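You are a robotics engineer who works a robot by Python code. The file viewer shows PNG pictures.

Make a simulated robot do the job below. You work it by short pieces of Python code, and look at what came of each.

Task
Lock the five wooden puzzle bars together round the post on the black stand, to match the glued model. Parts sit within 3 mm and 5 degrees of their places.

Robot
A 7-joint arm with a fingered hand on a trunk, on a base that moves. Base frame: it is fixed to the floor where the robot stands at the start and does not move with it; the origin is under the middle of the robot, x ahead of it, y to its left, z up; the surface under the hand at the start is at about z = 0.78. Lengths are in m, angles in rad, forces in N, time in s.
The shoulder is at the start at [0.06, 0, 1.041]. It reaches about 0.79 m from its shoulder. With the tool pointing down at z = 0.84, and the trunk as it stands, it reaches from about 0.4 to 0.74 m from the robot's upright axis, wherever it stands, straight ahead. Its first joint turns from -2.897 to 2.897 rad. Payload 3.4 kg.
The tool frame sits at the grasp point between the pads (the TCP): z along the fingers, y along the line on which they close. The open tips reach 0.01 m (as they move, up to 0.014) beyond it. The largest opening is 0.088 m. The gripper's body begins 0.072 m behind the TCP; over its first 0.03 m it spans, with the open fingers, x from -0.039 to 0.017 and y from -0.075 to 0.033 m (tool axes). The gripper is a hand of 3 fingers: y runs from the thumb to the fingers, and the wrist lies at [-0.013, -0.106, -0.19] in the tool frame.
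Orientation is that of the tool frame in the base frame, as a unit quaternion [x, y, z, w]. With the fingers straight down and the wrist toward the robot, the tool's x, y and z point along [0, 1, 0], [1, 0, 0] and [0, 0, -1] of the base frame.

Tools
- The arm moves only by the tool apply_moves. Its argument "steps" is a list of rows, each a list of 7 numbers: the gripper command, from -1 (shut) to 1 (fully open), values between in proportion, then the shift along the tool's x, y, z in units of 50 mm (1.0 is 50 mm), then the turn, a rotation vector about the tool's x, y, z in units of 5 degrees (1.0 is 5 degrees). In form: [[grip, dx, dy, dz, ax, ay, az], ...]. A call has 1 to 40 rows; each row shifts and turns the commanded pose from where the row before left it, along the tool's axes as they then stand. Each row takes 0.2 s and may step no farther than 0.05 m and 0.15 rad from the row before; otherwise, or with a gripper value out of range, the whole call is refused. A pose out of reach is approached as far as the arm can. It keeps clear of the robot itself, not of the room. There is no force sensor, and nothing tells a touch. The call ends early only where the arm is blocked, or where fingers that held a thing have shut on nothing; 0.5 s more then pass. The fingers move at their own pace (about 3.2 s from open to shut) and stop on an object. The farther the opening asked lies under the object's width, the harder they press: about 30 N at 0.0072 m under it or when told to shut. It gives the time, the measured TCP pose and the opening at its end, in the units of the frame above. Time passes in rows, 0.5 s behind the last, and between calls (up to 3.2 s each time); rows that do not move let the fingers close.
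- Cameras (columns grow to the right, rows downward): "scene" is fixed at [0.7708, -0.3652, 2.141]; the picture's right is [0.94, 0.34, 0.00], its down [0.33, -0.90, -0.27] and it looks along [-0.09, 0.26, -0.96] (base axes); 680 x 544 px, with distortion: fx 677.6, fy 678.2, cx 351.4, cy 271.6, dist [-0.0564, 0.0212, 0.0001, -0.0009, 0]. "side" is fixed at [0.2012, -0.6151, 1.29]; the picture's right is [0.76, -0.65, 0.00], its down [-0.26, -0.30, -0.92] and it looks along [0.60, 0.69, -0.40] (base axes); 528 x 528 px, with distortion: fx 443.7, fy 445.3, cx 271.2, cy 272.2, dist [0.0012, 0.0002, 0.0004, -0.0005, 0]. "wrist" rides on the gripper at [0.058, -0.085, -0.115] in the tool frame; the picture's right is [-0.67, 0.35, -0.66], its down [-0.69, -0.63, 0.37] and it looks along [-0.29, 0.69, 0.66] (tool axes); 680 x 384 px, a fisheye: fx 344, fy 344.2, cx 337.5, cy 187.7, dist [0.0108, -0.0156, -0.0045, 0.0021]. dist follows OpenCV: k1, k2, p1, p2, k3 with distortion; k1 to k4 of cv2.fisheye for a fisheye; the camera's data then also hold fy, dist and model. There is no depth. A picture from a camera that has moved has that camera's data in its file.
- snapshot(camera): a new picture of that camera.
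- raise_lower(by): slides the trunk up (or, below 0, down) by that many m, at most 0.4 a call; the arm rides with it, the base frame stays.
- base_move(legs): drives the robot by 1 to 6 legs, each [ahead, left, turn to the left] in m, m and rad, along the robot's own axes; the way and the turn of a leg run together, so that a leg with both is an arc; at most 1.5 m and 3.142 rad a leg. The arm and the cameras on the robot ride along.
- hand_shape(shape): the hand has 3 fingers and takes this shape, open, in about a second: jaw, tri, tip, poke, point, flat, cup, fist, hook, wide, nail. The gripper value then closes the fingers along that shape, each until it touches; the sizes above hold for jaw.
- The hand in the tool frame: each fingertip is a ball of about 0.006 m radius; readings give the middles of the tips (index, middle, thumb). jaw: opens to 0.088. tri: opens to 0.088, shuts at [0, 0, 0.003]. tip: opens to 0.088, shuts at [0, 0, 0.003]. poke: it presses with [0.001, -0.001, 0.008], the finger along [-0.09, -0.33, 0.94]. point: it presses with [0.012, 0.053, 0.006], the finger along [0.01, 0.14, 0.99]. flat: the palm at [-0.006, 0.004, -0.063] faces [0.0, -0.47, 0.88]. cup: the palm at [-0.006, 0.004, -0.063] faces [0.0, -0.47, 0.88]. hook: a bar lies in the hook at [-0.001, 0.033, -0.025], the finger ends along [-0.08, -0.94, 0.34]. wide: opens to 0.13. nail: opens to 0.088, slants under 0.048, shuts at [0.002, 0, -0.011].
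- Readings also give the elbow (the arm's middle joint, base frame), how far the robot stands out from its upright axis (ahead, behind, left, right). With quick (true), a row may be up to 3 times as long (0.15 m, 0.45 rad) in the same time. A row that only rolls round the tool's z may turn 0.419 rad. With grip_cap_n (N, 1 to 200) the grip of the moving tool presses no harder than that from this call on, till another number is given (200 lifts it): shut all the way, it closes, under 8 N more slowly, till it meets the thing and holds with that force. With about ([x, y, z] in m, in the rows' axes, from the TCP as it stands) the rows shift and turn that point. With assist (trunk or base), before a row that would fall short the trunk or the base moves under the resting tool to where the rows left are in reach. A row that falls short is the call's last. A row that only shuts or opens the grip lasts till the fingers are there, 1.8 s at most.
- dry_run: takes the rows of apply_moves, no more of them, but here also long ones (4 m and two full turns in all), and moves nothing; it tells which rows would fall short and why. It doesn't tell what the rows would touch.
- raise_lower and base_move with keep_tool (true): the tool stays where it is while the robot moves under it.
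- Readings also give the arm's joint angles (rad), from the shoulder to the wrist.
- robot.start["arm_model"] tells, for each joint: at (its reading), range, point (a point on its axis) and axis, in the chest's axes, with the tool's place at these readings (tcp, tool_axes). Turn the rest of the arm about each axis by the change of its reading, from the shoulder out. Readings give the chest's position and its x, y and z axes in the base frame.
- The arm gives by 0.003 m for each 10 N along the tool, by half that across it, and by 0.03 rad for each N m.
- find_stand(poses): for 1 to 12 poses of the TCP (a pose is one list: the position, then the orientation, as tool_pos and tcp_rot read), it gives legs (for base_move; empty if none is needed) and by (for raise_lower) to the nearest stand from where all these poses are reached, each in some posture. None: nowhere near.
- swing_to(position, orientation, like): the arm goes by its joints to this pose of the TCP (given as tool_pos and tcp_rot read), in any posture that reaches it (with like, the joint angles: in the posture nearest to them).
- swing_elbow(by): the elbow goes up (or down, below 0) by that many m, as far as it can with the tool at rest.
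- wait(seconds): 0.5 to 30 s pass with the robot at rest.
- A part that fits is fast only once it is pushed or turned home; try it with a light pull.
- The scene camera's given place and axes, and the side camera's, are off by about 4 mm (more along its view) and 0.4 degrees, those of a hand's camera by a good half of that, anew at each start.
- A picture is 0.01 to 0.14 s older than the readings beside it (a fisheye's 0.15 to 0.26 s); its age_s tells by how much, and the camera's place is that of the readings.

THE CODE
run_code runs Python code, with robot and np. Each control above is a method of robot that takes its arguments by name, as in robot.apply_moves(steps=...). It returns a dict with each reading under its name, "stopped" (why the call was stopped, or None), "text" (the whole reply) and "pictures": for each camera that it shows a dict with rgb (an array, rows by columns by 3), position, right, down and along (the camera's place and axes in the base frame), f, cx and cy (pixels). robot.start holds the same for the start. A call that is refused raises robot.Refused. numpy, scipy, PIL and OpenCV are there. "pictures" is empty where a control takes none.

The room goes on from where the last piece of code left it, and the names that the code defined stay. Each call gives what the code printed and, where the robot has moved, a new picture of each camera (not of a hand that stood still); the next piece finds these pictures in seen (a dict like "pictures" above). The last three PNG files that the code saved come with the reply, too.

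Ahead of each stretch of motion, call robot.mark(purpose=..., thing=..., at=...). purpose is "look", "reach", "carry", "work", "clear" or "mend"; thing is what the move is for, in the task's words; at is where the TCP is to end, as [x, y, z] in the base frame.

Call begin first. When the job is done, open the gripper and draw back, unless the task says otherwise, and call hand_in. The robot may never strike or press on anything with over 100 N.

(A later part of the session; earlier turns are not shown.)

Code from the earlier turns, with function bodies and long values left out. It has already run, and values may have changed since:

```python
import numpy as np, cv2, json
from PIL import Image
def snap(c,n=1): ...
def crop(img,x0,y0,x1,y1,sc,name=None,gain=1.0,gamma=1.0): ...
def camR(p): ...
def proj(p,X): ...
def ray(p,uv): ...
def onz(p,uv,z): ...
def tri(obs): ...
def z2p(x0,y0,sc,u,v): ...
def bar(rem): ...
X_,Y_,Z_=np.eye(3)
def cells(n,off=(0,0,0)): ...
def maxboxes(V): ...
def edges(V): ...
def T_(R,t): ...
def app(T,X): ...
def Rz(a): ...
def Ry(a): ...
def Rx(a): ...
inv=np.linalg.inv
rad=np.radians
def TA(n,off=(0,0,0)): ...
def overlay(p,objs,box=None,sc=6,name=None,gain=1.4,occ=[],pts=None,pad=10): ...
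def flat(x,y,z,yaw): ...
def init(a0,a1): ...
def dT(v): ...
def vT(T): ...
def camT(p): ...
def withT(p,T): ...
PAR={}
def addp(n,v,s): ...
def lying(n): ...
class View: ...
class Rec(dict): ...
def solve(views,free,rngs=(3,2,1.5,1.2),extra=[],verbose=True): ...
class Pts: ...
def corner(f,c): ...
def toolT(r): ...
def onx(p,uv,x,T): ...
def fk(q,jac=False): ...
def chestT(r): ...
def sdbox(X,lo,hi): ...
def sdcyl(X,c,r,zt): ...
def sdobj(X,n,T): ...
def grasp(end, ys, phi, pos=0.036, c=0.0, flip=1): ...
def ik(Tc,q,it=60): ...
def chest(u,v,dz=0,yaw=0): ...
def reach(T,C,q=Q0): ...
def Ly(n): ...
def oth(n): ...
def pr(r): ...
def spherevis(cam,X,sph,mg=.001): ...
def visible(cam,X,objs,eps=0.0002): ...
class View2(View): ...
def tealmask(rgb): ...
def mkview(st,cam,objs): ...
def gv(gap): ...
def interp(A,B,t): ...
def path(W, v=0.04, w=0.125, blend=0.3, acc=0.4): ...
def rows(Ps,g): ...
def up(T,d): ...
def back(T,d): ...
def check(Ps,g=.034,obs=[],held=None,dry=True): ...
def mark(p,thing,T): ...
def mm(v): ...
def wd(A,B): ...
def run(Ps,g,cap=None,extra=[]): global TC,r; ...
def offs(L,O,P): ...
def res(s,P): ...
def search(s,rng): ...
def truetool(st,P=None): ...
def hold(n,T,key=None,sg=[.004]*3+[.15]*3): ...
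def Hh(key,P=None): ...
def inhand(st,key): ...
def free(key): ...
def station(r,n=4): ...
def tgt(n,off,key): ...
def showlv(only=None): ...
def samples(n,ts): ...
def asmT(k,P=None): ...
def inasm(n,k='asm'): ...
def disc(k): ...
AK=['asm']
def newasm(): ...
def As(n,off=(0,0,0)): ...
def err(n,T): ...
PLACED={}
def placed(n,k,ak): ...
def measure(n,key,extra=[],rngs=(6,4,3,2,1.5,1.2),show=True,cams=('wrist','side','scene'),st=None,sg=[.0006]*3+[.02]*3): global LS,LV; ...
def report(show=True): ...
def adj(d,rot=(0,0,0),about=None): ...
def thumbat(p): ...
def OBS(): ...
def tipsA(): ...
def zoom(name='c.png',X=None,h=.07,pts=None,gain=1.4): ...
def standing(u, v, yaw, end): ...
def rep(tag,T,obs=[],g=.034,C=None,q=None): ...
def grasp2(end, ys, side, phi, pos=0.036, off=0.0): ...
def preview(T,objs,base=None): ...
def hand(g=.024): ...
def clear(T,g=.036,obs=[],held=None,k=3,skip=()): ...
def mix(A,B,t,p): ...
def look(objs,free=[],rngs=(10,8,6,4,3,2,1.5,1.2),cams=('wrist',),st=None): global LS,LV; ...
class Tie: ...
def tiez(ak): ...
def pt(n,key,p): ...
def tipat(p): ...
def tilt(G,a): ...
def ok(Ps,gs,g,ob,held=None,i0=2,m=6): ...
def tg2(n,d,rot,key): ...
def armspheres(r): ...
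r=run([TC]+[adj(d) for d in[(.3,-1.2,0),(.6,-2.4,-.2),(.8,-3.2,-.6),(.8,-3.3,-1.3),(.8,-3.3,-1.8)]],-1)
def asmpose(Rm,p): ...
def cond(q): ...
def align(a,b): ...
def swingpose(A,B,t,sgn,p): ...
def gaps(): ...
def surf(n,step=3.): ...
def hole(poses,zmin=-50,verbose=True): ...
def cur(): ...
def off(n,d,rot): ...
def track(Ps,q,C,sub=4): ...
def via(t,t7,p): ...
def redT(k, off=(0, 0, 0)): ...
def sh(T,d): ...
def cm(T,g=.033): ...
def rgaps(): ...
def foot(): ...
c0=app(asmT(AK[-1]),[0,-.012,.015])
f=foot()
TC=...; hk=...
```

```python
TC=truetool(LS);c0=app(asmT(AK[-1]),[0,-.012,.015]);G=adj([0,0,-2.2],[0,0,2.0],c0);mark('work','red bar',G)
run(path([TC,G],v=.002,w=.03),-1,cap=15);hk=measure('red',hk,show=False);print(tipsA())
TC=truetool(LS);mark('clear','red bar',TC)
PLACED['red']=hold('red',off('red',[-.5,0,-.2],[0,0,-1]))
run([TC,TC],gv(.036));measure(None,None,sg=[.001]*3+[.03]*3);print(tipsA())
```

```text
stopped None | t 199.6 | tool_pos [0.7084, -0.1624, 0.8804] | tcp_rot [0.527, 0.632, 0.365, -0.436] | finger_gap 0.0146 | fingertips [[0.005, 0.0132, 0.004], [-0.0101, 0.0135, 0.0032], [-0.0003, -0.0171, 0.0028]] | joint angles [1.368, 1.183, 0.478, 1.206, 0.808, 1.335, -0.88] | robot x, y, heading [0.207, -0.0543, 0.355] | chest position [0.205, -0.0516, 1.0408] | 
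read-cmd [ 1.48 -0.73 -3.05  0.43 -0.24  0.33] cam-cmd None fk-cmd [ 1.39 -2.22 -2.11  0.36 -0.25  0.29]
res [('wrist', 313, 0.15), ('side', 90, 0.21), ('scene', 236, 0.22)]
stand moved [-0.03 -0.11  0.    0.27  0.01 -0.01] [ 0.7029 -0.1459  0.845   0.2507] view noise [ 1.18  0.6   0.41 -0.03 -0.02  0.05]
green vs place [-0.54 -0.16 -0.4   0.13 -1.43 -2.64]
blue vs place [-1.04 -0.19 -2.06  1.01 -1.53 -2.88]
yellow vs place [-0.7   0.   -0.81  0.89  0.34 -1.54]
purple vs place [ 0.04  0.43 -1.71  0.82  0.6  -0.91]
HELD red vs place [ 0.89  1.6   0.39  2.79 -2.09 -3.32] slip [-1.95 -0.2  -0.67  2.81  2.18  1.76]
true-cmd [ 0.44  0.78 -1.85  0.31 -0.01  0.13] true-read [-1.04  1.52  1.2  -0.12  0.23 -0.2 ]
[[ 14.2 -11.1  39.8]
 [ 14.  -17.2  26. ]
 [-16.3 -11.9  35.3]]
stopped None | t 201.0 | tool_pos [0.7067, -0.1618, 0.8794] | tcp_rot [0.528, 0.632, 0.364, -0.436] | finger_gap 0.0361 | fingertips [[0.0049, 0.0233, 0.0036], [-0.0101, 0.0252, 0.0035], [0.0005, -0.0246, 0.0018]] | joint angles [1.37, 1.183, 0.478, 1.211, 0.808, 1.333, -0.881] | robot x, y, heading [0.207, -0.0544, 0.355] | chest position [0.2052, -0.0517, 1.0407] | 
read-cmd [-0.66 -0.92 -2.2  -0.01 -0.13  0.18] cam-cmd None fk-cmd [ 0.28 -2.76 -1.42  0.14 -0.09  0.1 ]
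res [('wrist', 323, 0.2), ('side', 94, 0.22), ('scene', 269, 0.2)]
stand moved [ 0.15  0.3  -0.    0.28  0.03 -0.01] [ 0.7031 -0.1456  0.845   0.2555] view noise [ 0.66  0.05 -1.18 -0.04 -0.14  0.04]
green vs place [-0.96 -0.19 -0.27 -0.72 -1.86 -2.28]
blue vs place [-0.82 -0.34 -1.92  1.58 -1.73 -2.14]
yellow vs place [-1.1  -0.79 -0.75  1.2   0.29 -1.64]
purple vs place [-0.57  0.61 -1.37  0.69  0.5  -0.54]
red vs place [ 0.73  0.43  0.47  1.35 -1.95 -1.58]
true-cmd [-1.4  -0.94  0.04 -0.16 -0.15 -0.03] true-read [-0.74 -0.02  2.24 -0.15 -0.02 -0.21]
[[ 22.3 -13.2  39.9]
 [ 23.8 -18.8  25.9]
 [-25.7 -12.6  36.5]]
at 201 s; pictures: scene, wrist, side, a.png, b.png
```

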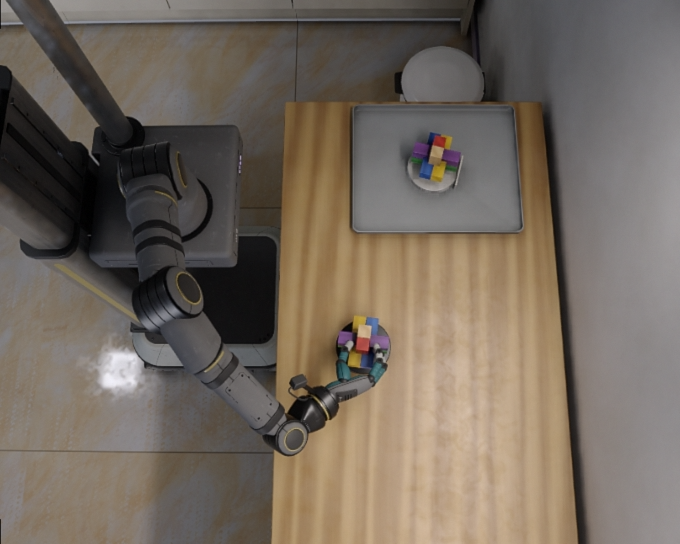

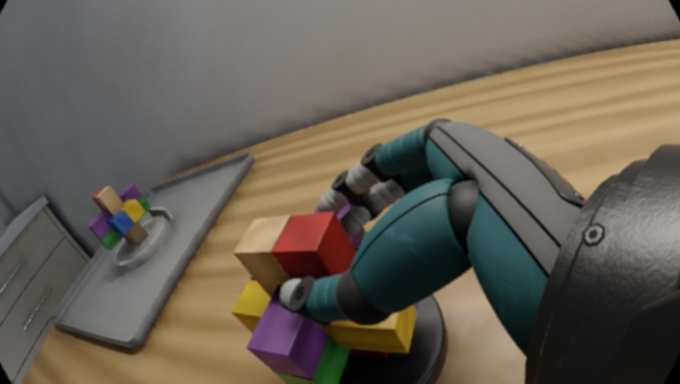

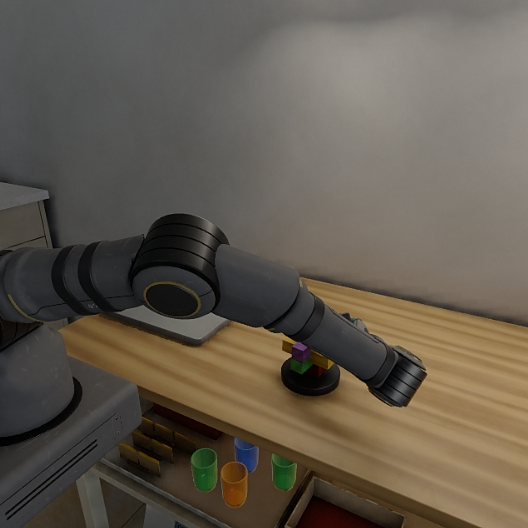

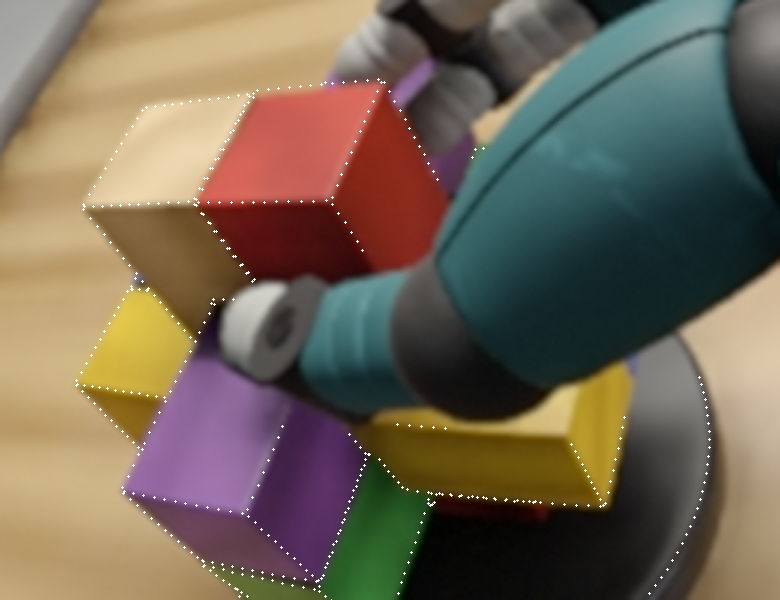

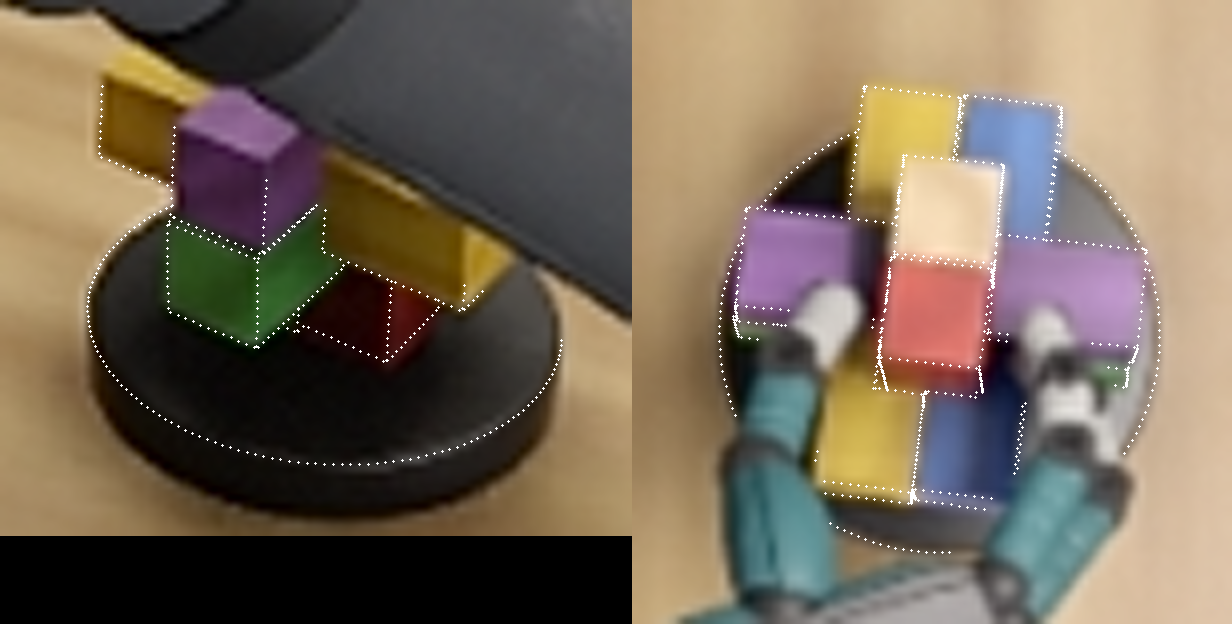

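```python
TC=truetool(LS);A=asmT(AK[-1])
E=A@T_(Rx(rad(28))@np.c_[Y_,X_,-Z_],np.array([0,-85,85])/1000)
Ps=path([TC,adj([0,-26,18]),E],v=[.012,.025],w=.11);g=[gv(.036)]*3+[1.]
check(Ps[:4],.036,OBS(),dry=False);check(Ps[3:],.088,OBS(),dry=False)
if ok(Ps,g,.088,OBS(),i0=3,m=6):
    mark('clear','red bar',E);run(Ps,g)
    PLACED['red']=hold('red',off('red',[-.5,0,-.2],[0,0,-1]))
    measure(None,None,sg=[.0015]*3+[.03]*3)
```

```text
3 rows; clearance 2pu 5re 5re 8re
8 rows; clearance 27pu 36re 40re 45re 51re 57re 63re 67re 70re
every row is in reach min clearance 27
stopped None | t 203.6 | tool_pos [0.7259, -0.2289, 0.9291] | tcp_rot [0.593, 0.767, 0.15, -0.195] | finger_gap 0.0825 | fingertips [[0.0048, 0.0476, 0.0032], [-0.0105, 0.0496, 0.0038], [-0.0001, -0.0497, 0.0008]] | joint angles [1.285, 0.841, 0.382, 1.223, 0.571, 1.121, -1.021] | robot x, y, heading [0.207, -0.0544, 0.355] | chest position [0.2052, -0.0516, 1.0407] | 
read-cmd [ 1.35 -1.04 -0.87  0.41  0.18 -0.04] cam-cmd None fk-cmd [ 1.63 -3.14 -2.01  0.49  0.18  0.02]
res [('wrist', 447, 0.24), ('side', 249, 0.19), ('scene', 321, 0.22)]
stand moved [-0.25 -0.21 -0.   -0.72 -0.01 -0.01] [ 0.7028 -0.1458  0.845   0.2429] view noise [ 3.89  0.44  0.65 -0.    0.13  0.05]
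green vs place [-0.61  4.57  0.27 -0.19 -0.32 -5.26]
blue vs place [-0.3  -0.73 -1.33  0.94 -2.66 -1.21]
yellow vs place [-0.58 -0.53 -1.44  0.35  0.65 -1.01]
purple vs place [-0.27  0.08 -0.91 -0.24  0.36 -0.22]
red vs place [ 0.05  0.17 -0.4  -0.18 -0.06 -0.68]
true-cmd [-0.35  2.01 -0.11  0.41  0.25 -0.08] true-read [-1.71  3.06  0.77 -0.01  0.07 -0.04]
at 204 s; pictures: scene, wrist, side, a.png, b.png
```

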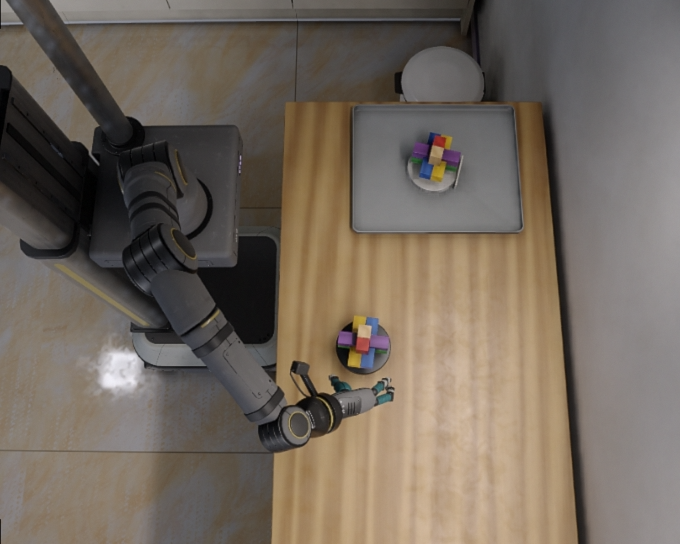

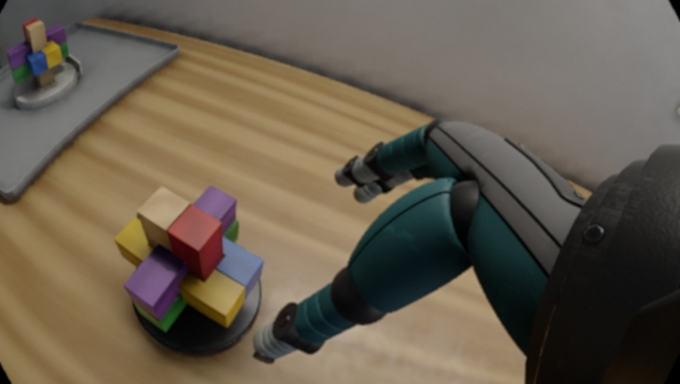

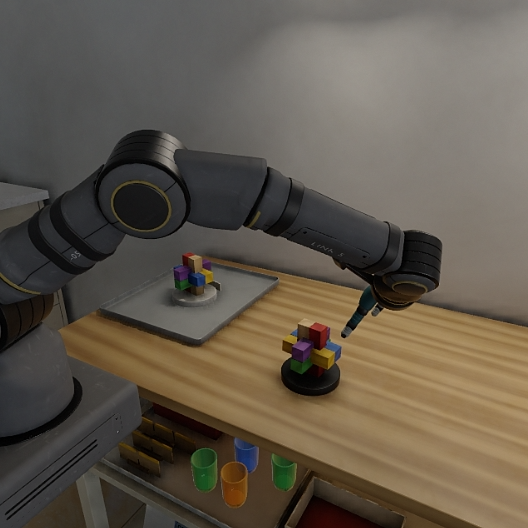

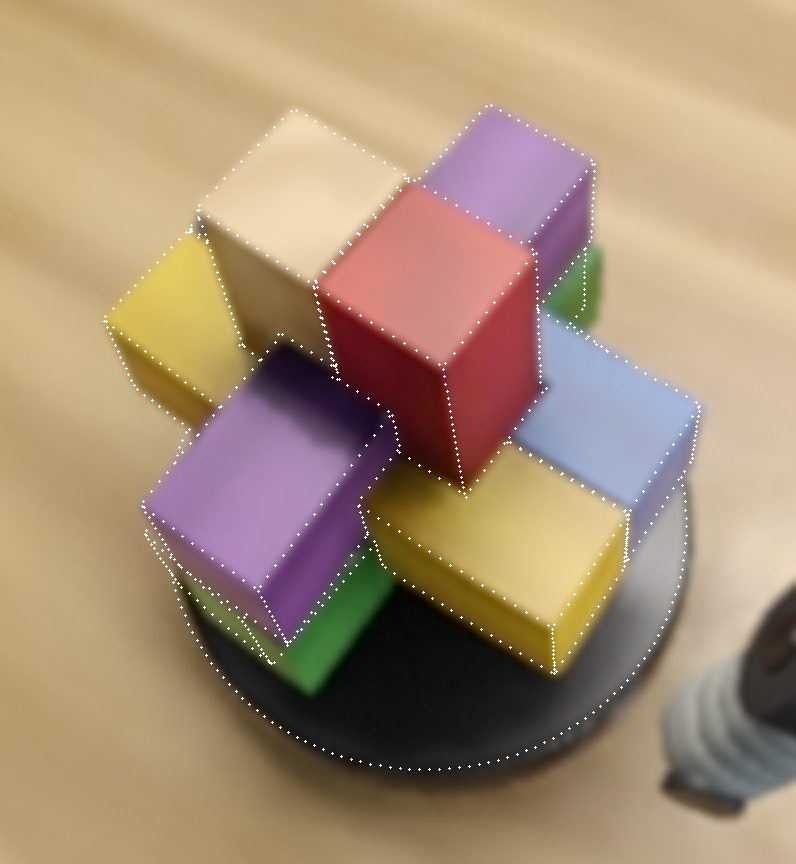

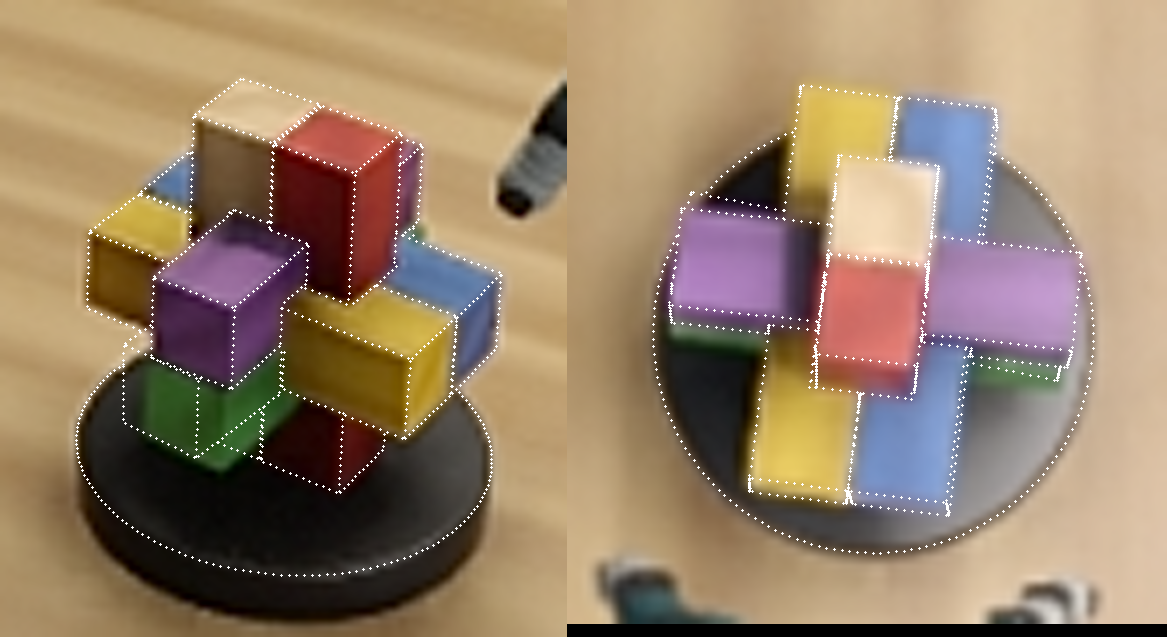

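```python
st=LS
for it in range(2):
    for n in PLACED: PLACED[n]=hold(n,off(n,[-.5,-.2,-.7],[.5,0,-1.]))
    measure(None,None,sg=[.0015]*3+[.03]*3,rngs=(2,1.5,1.2,1.2,1.2),st=st,cams=('side','scene') if it==0 else ('wrist','side','scene'),show=it==1)
    C8=np.array([[a,b,c] for a in(-48,48) for b in(-12,12) for c in(-12,12)])/1000
    for n,k in PLACED.items():
        e=wd(Hh(k),TA(n));print('   ',n,'mm %.1f deg %.1f worst corner %.1f'%(np.linalg.norm(e[:3]),np.linalg.norm(e[3:]),np.linalg.norm(app(Hh(k),C8)-app(TA(n),C8),axis=1).max()*1000))
print('stand total shift mm',np.linalg.norm(PAR[AK[-1]][:2]-[.7052,-.1517])*1000,'yaw',np.degrees(PAR[AK[-1]][3]-PAR['asm'][3]))
```

```text
res [('side', 266, 0.16), ('scene', 343, 0.19)]
stand moved [ 0.12 -0.24 -0.   -0.09 -0.   -0.01] [ 0.7029 -0.146   0.845   0.2413] view noise [0. 0. 0. 0. 0. 0.]
green vs place [-0.55 -0.08 -0.65  0.17 -0.42 -2.42]
blue vs place [-0.62 -0.2  -1.39  0.99 -0.66 -1.35]
yellow vs place [-0.79  0.03 -1.11  1.    0.73 -0.83]
purple vs place [-0.3   0.7  -0.68  0.83  0.24 -0.37]
red vs place [ 0.2   0.39 -0.45  0.03 -0.33 -0.63]
true-cmd [ 0.16 -1.71 -1.39  0.29  0.2  -0.03] true-read [-1.2  -0.66 -0.52 -0.13  0.01  0.01]
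    green mm 0.9 deg 2.5 worst corner 2.5
    blue mm 1.5 deg 1.8 worst corner 3.0
    yellow mm 1.4 deg 1.5 worst corner 2.7
    purple mm 1.0 deg 0.9 worst corner 1.4
    red mm 0.6 deg 0.7 worst corner 1.0
res [('wrist', 248, 0.38), ('side', 267, 0.19), ('scene', 337, 0.21)]
stand moved [-0.06 -0.16 -0.01  0.12 -0.   -0.01] [ 0.7029 -0.1462  0.845   0.2434] view noise [ 1.16 -0.12 -1.91  0.    0.03  0.08]
green vs place [-0.64  0.2  -1.09 -0.08  0.44 -2.29]
blue vs place [-0.8   0.32 -1.22  0.57  1.12 -0.86]
yellow vs place [-0.73  0.41 -1.15  1.19  0.68 -0.84]
purple vs place [-0.21  0.61 -0.72  0.34  0.1  -0.36]
red vs place [ 0.1   0.46 -0.64 -0.    0.01 -0.72]
true-cmd [ 0.02 -1.63  0.85  0.3   0.24 -0.1 ] true-read [-1.34 -0.59  1.72 -0.11  0.06 -0.06]
    green mm 1.3 deg 2.3 worst corner 2.6
    blue mm 1.5 deg 1.5 worst corner 2.6
    yellow mm 1.4 deg 1.6 worst corner 2.8
    purple mm 1.0 deg 0.5 worst corner 1.3
    red mm 0.8 deg 0.7 worst corner 0.9
stand total shift mm 5.981477145895323 yaw -0.25224676435236026
at 204 s; pictures: a.png, b.png
```

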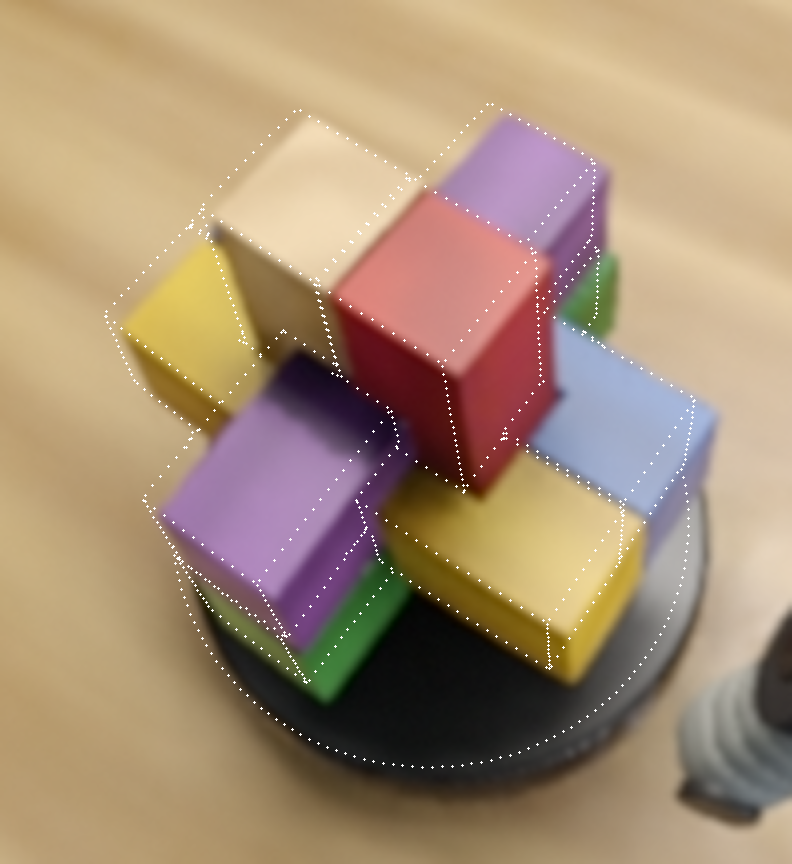

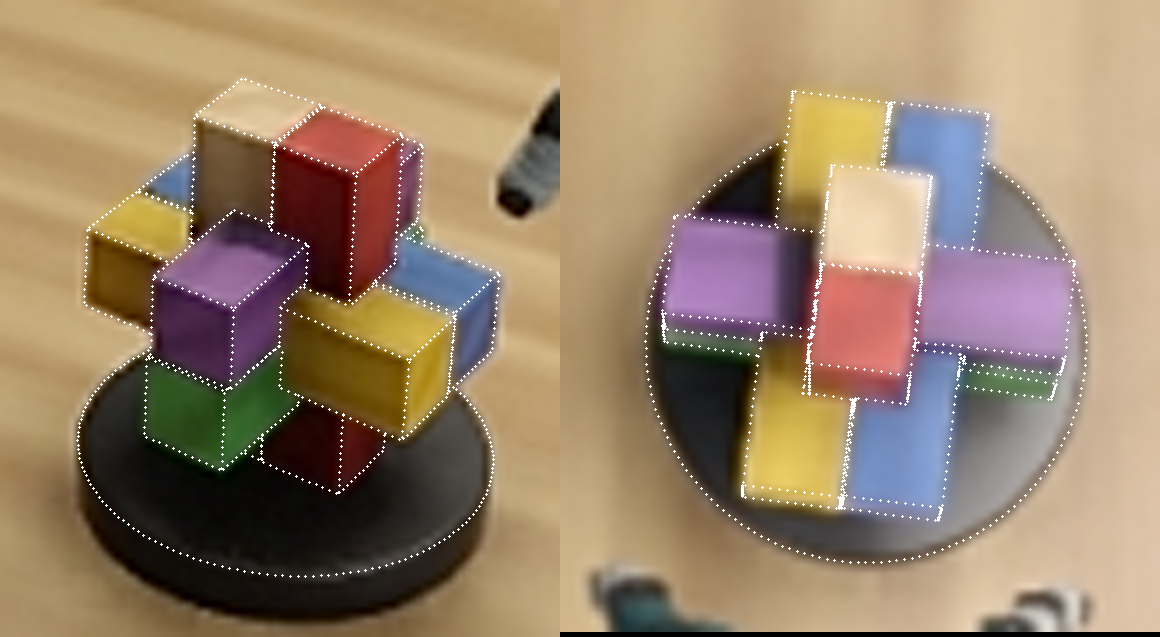

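```python
st=station(r,6)
look([('post',inasm('post',AK[-1]))]+[(m,placed(m,k,AK[-1])) for m,k in PLACED.items()],st=st)
measure(None,None,sg=[.001]*3+[.02]*3,rngs=(2,1.5,1.2,1.2),st=st)
for n,k in PLACED.items():
    e=wd(Hh(k),TA(n));print('   ',n,'mm %.1f deg %.1f'%(np.linalg.norm(e[:3]),np.linalg.norm(e[3:])))
a=robot.start['pictures']['scene']['rgb'];b=robot.snapshot(camera='scene')['pictures']['scene']['rgb']
Image.fromarray(np.hstack([a[80:420,270:590],b[80:420,270:590]]).astype(np.uint8)).resize((1280,680),Image.LANCZOS).save('c.png')
```

```text
res [('wrist', 420, 0.36)]
noise [3.56 0.53 1.07 0.01 0.33 0.09] true-cmd [-0.25  1.95 -0.64  0.6   0.33 -0.11] true-read [-1.6   3.    0.24  0.18  0.15 -0.07] []
res [('wrist', 493, 0.24), ('side', 268, 0.2), ('scene', 338, 0.21)]
stand moved [-0.09  0.39 -0.   -0.08 -0.01 -0.01] [ 0.7028 -0.1458  0.845   0.2419] view noise [ 3.89  0.5   0.96 -0.01  0.16  0.07]
green vs place [-0.93 -1.08 -0.82  0.09 -0.27 -2.65]
blue vs place [-0.89 -1.04 -1.15  0.06  1.71 -1.03]
yellow vs place [-0.52 -0.37 -1.5   0.38  0.68 -0.97]
purple vs place [-0.23  0.21 -0.93 -0.14  0.41 -0.16]
red vs place [ 0.15  0.38 -0.55 -0.12 -0.09 -0.55]
true-cmd [-0.34  2.18 -0.38  0.44  0.27 -0.1 ] true-read [-1.69  3.22  0.49  0.02  0.09 -0.06]
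    green mm 1.6 deg 2.7
    blue mm 1.8 deg 2.0
    yellow mm 1.6 deg 1.2
    purple mm 1.0 deg 0.5
    red mm 0.7 deg 0.6
at 204 s; pictures: a.png, b.png, c.png
```

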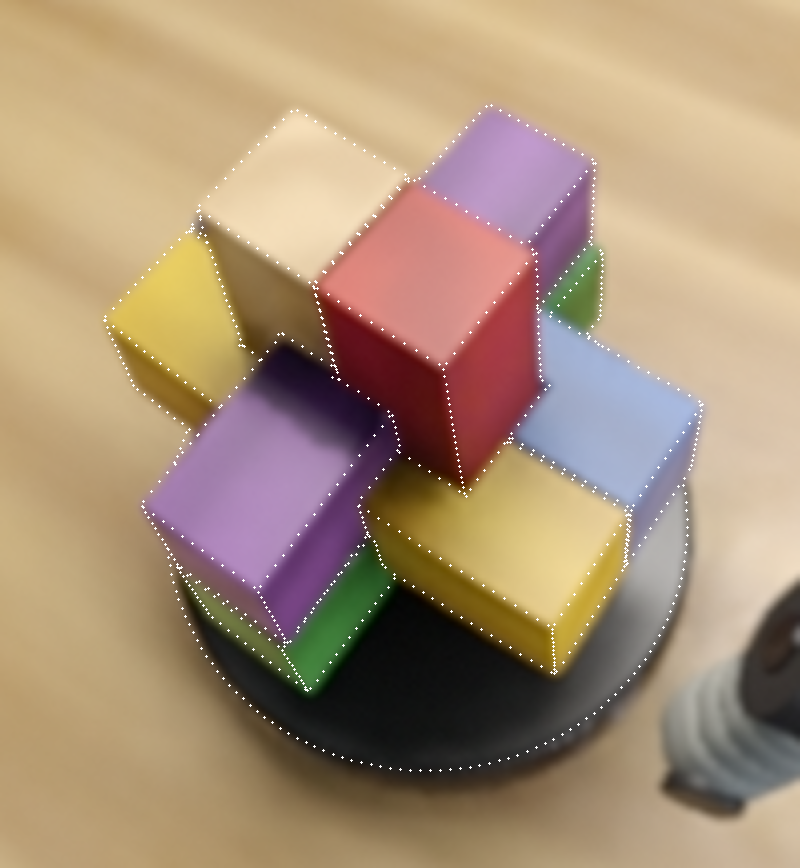

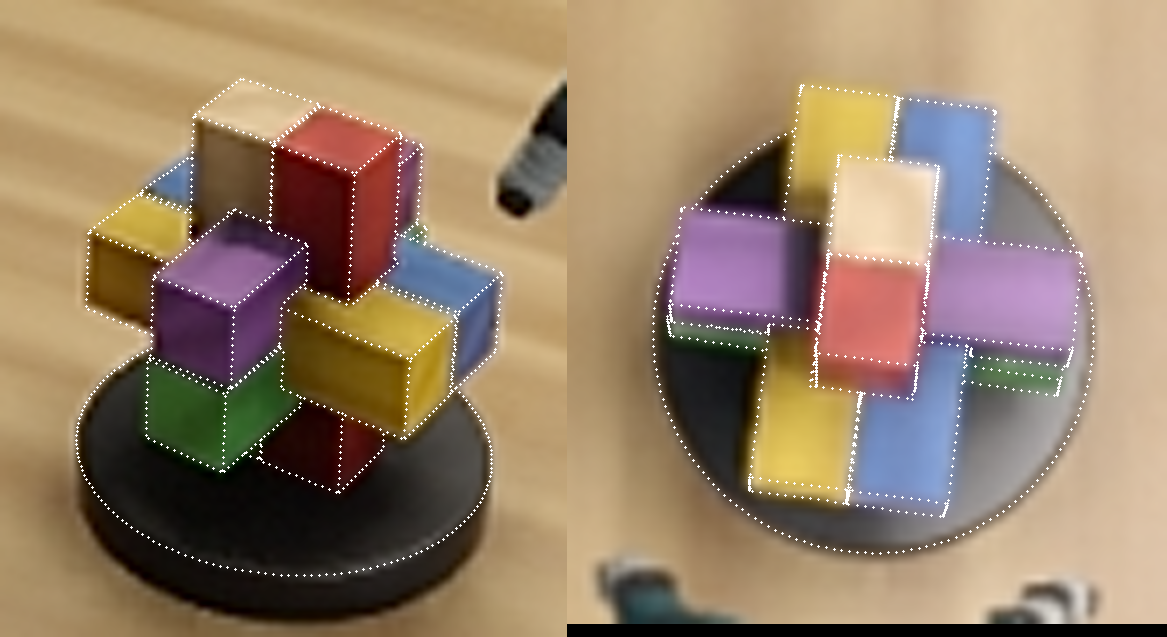

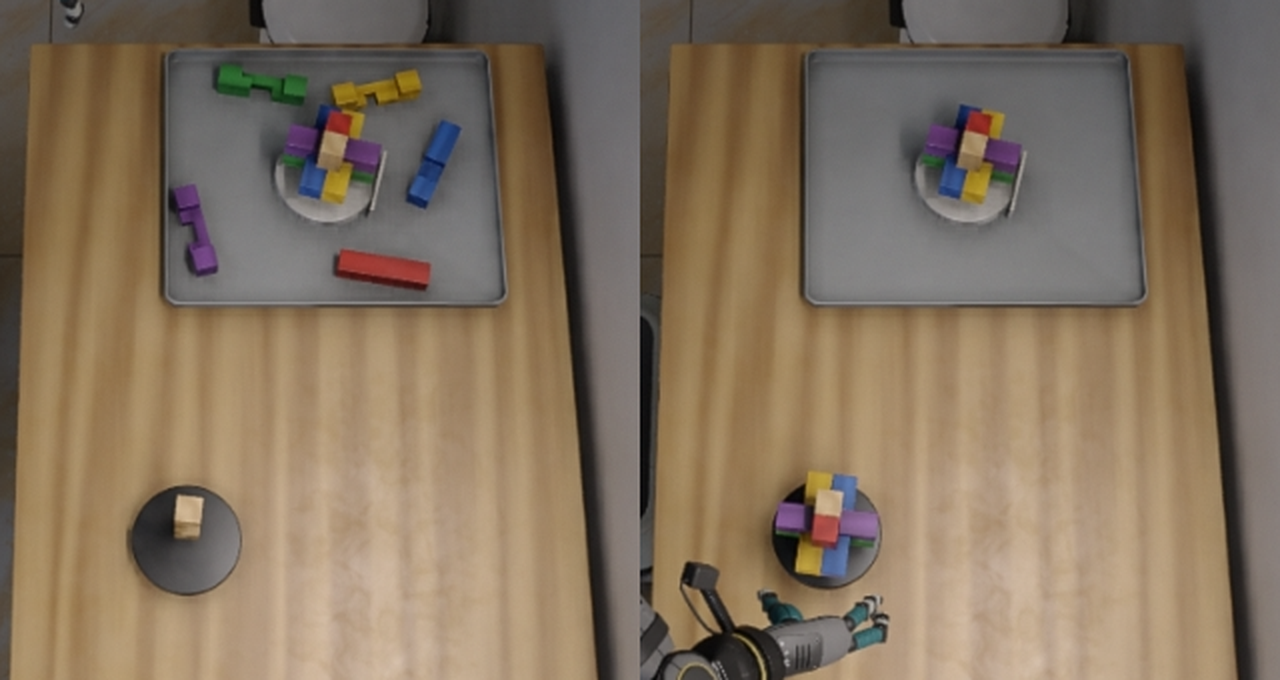

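Request:
hand_in()

```text
Handed in.
```

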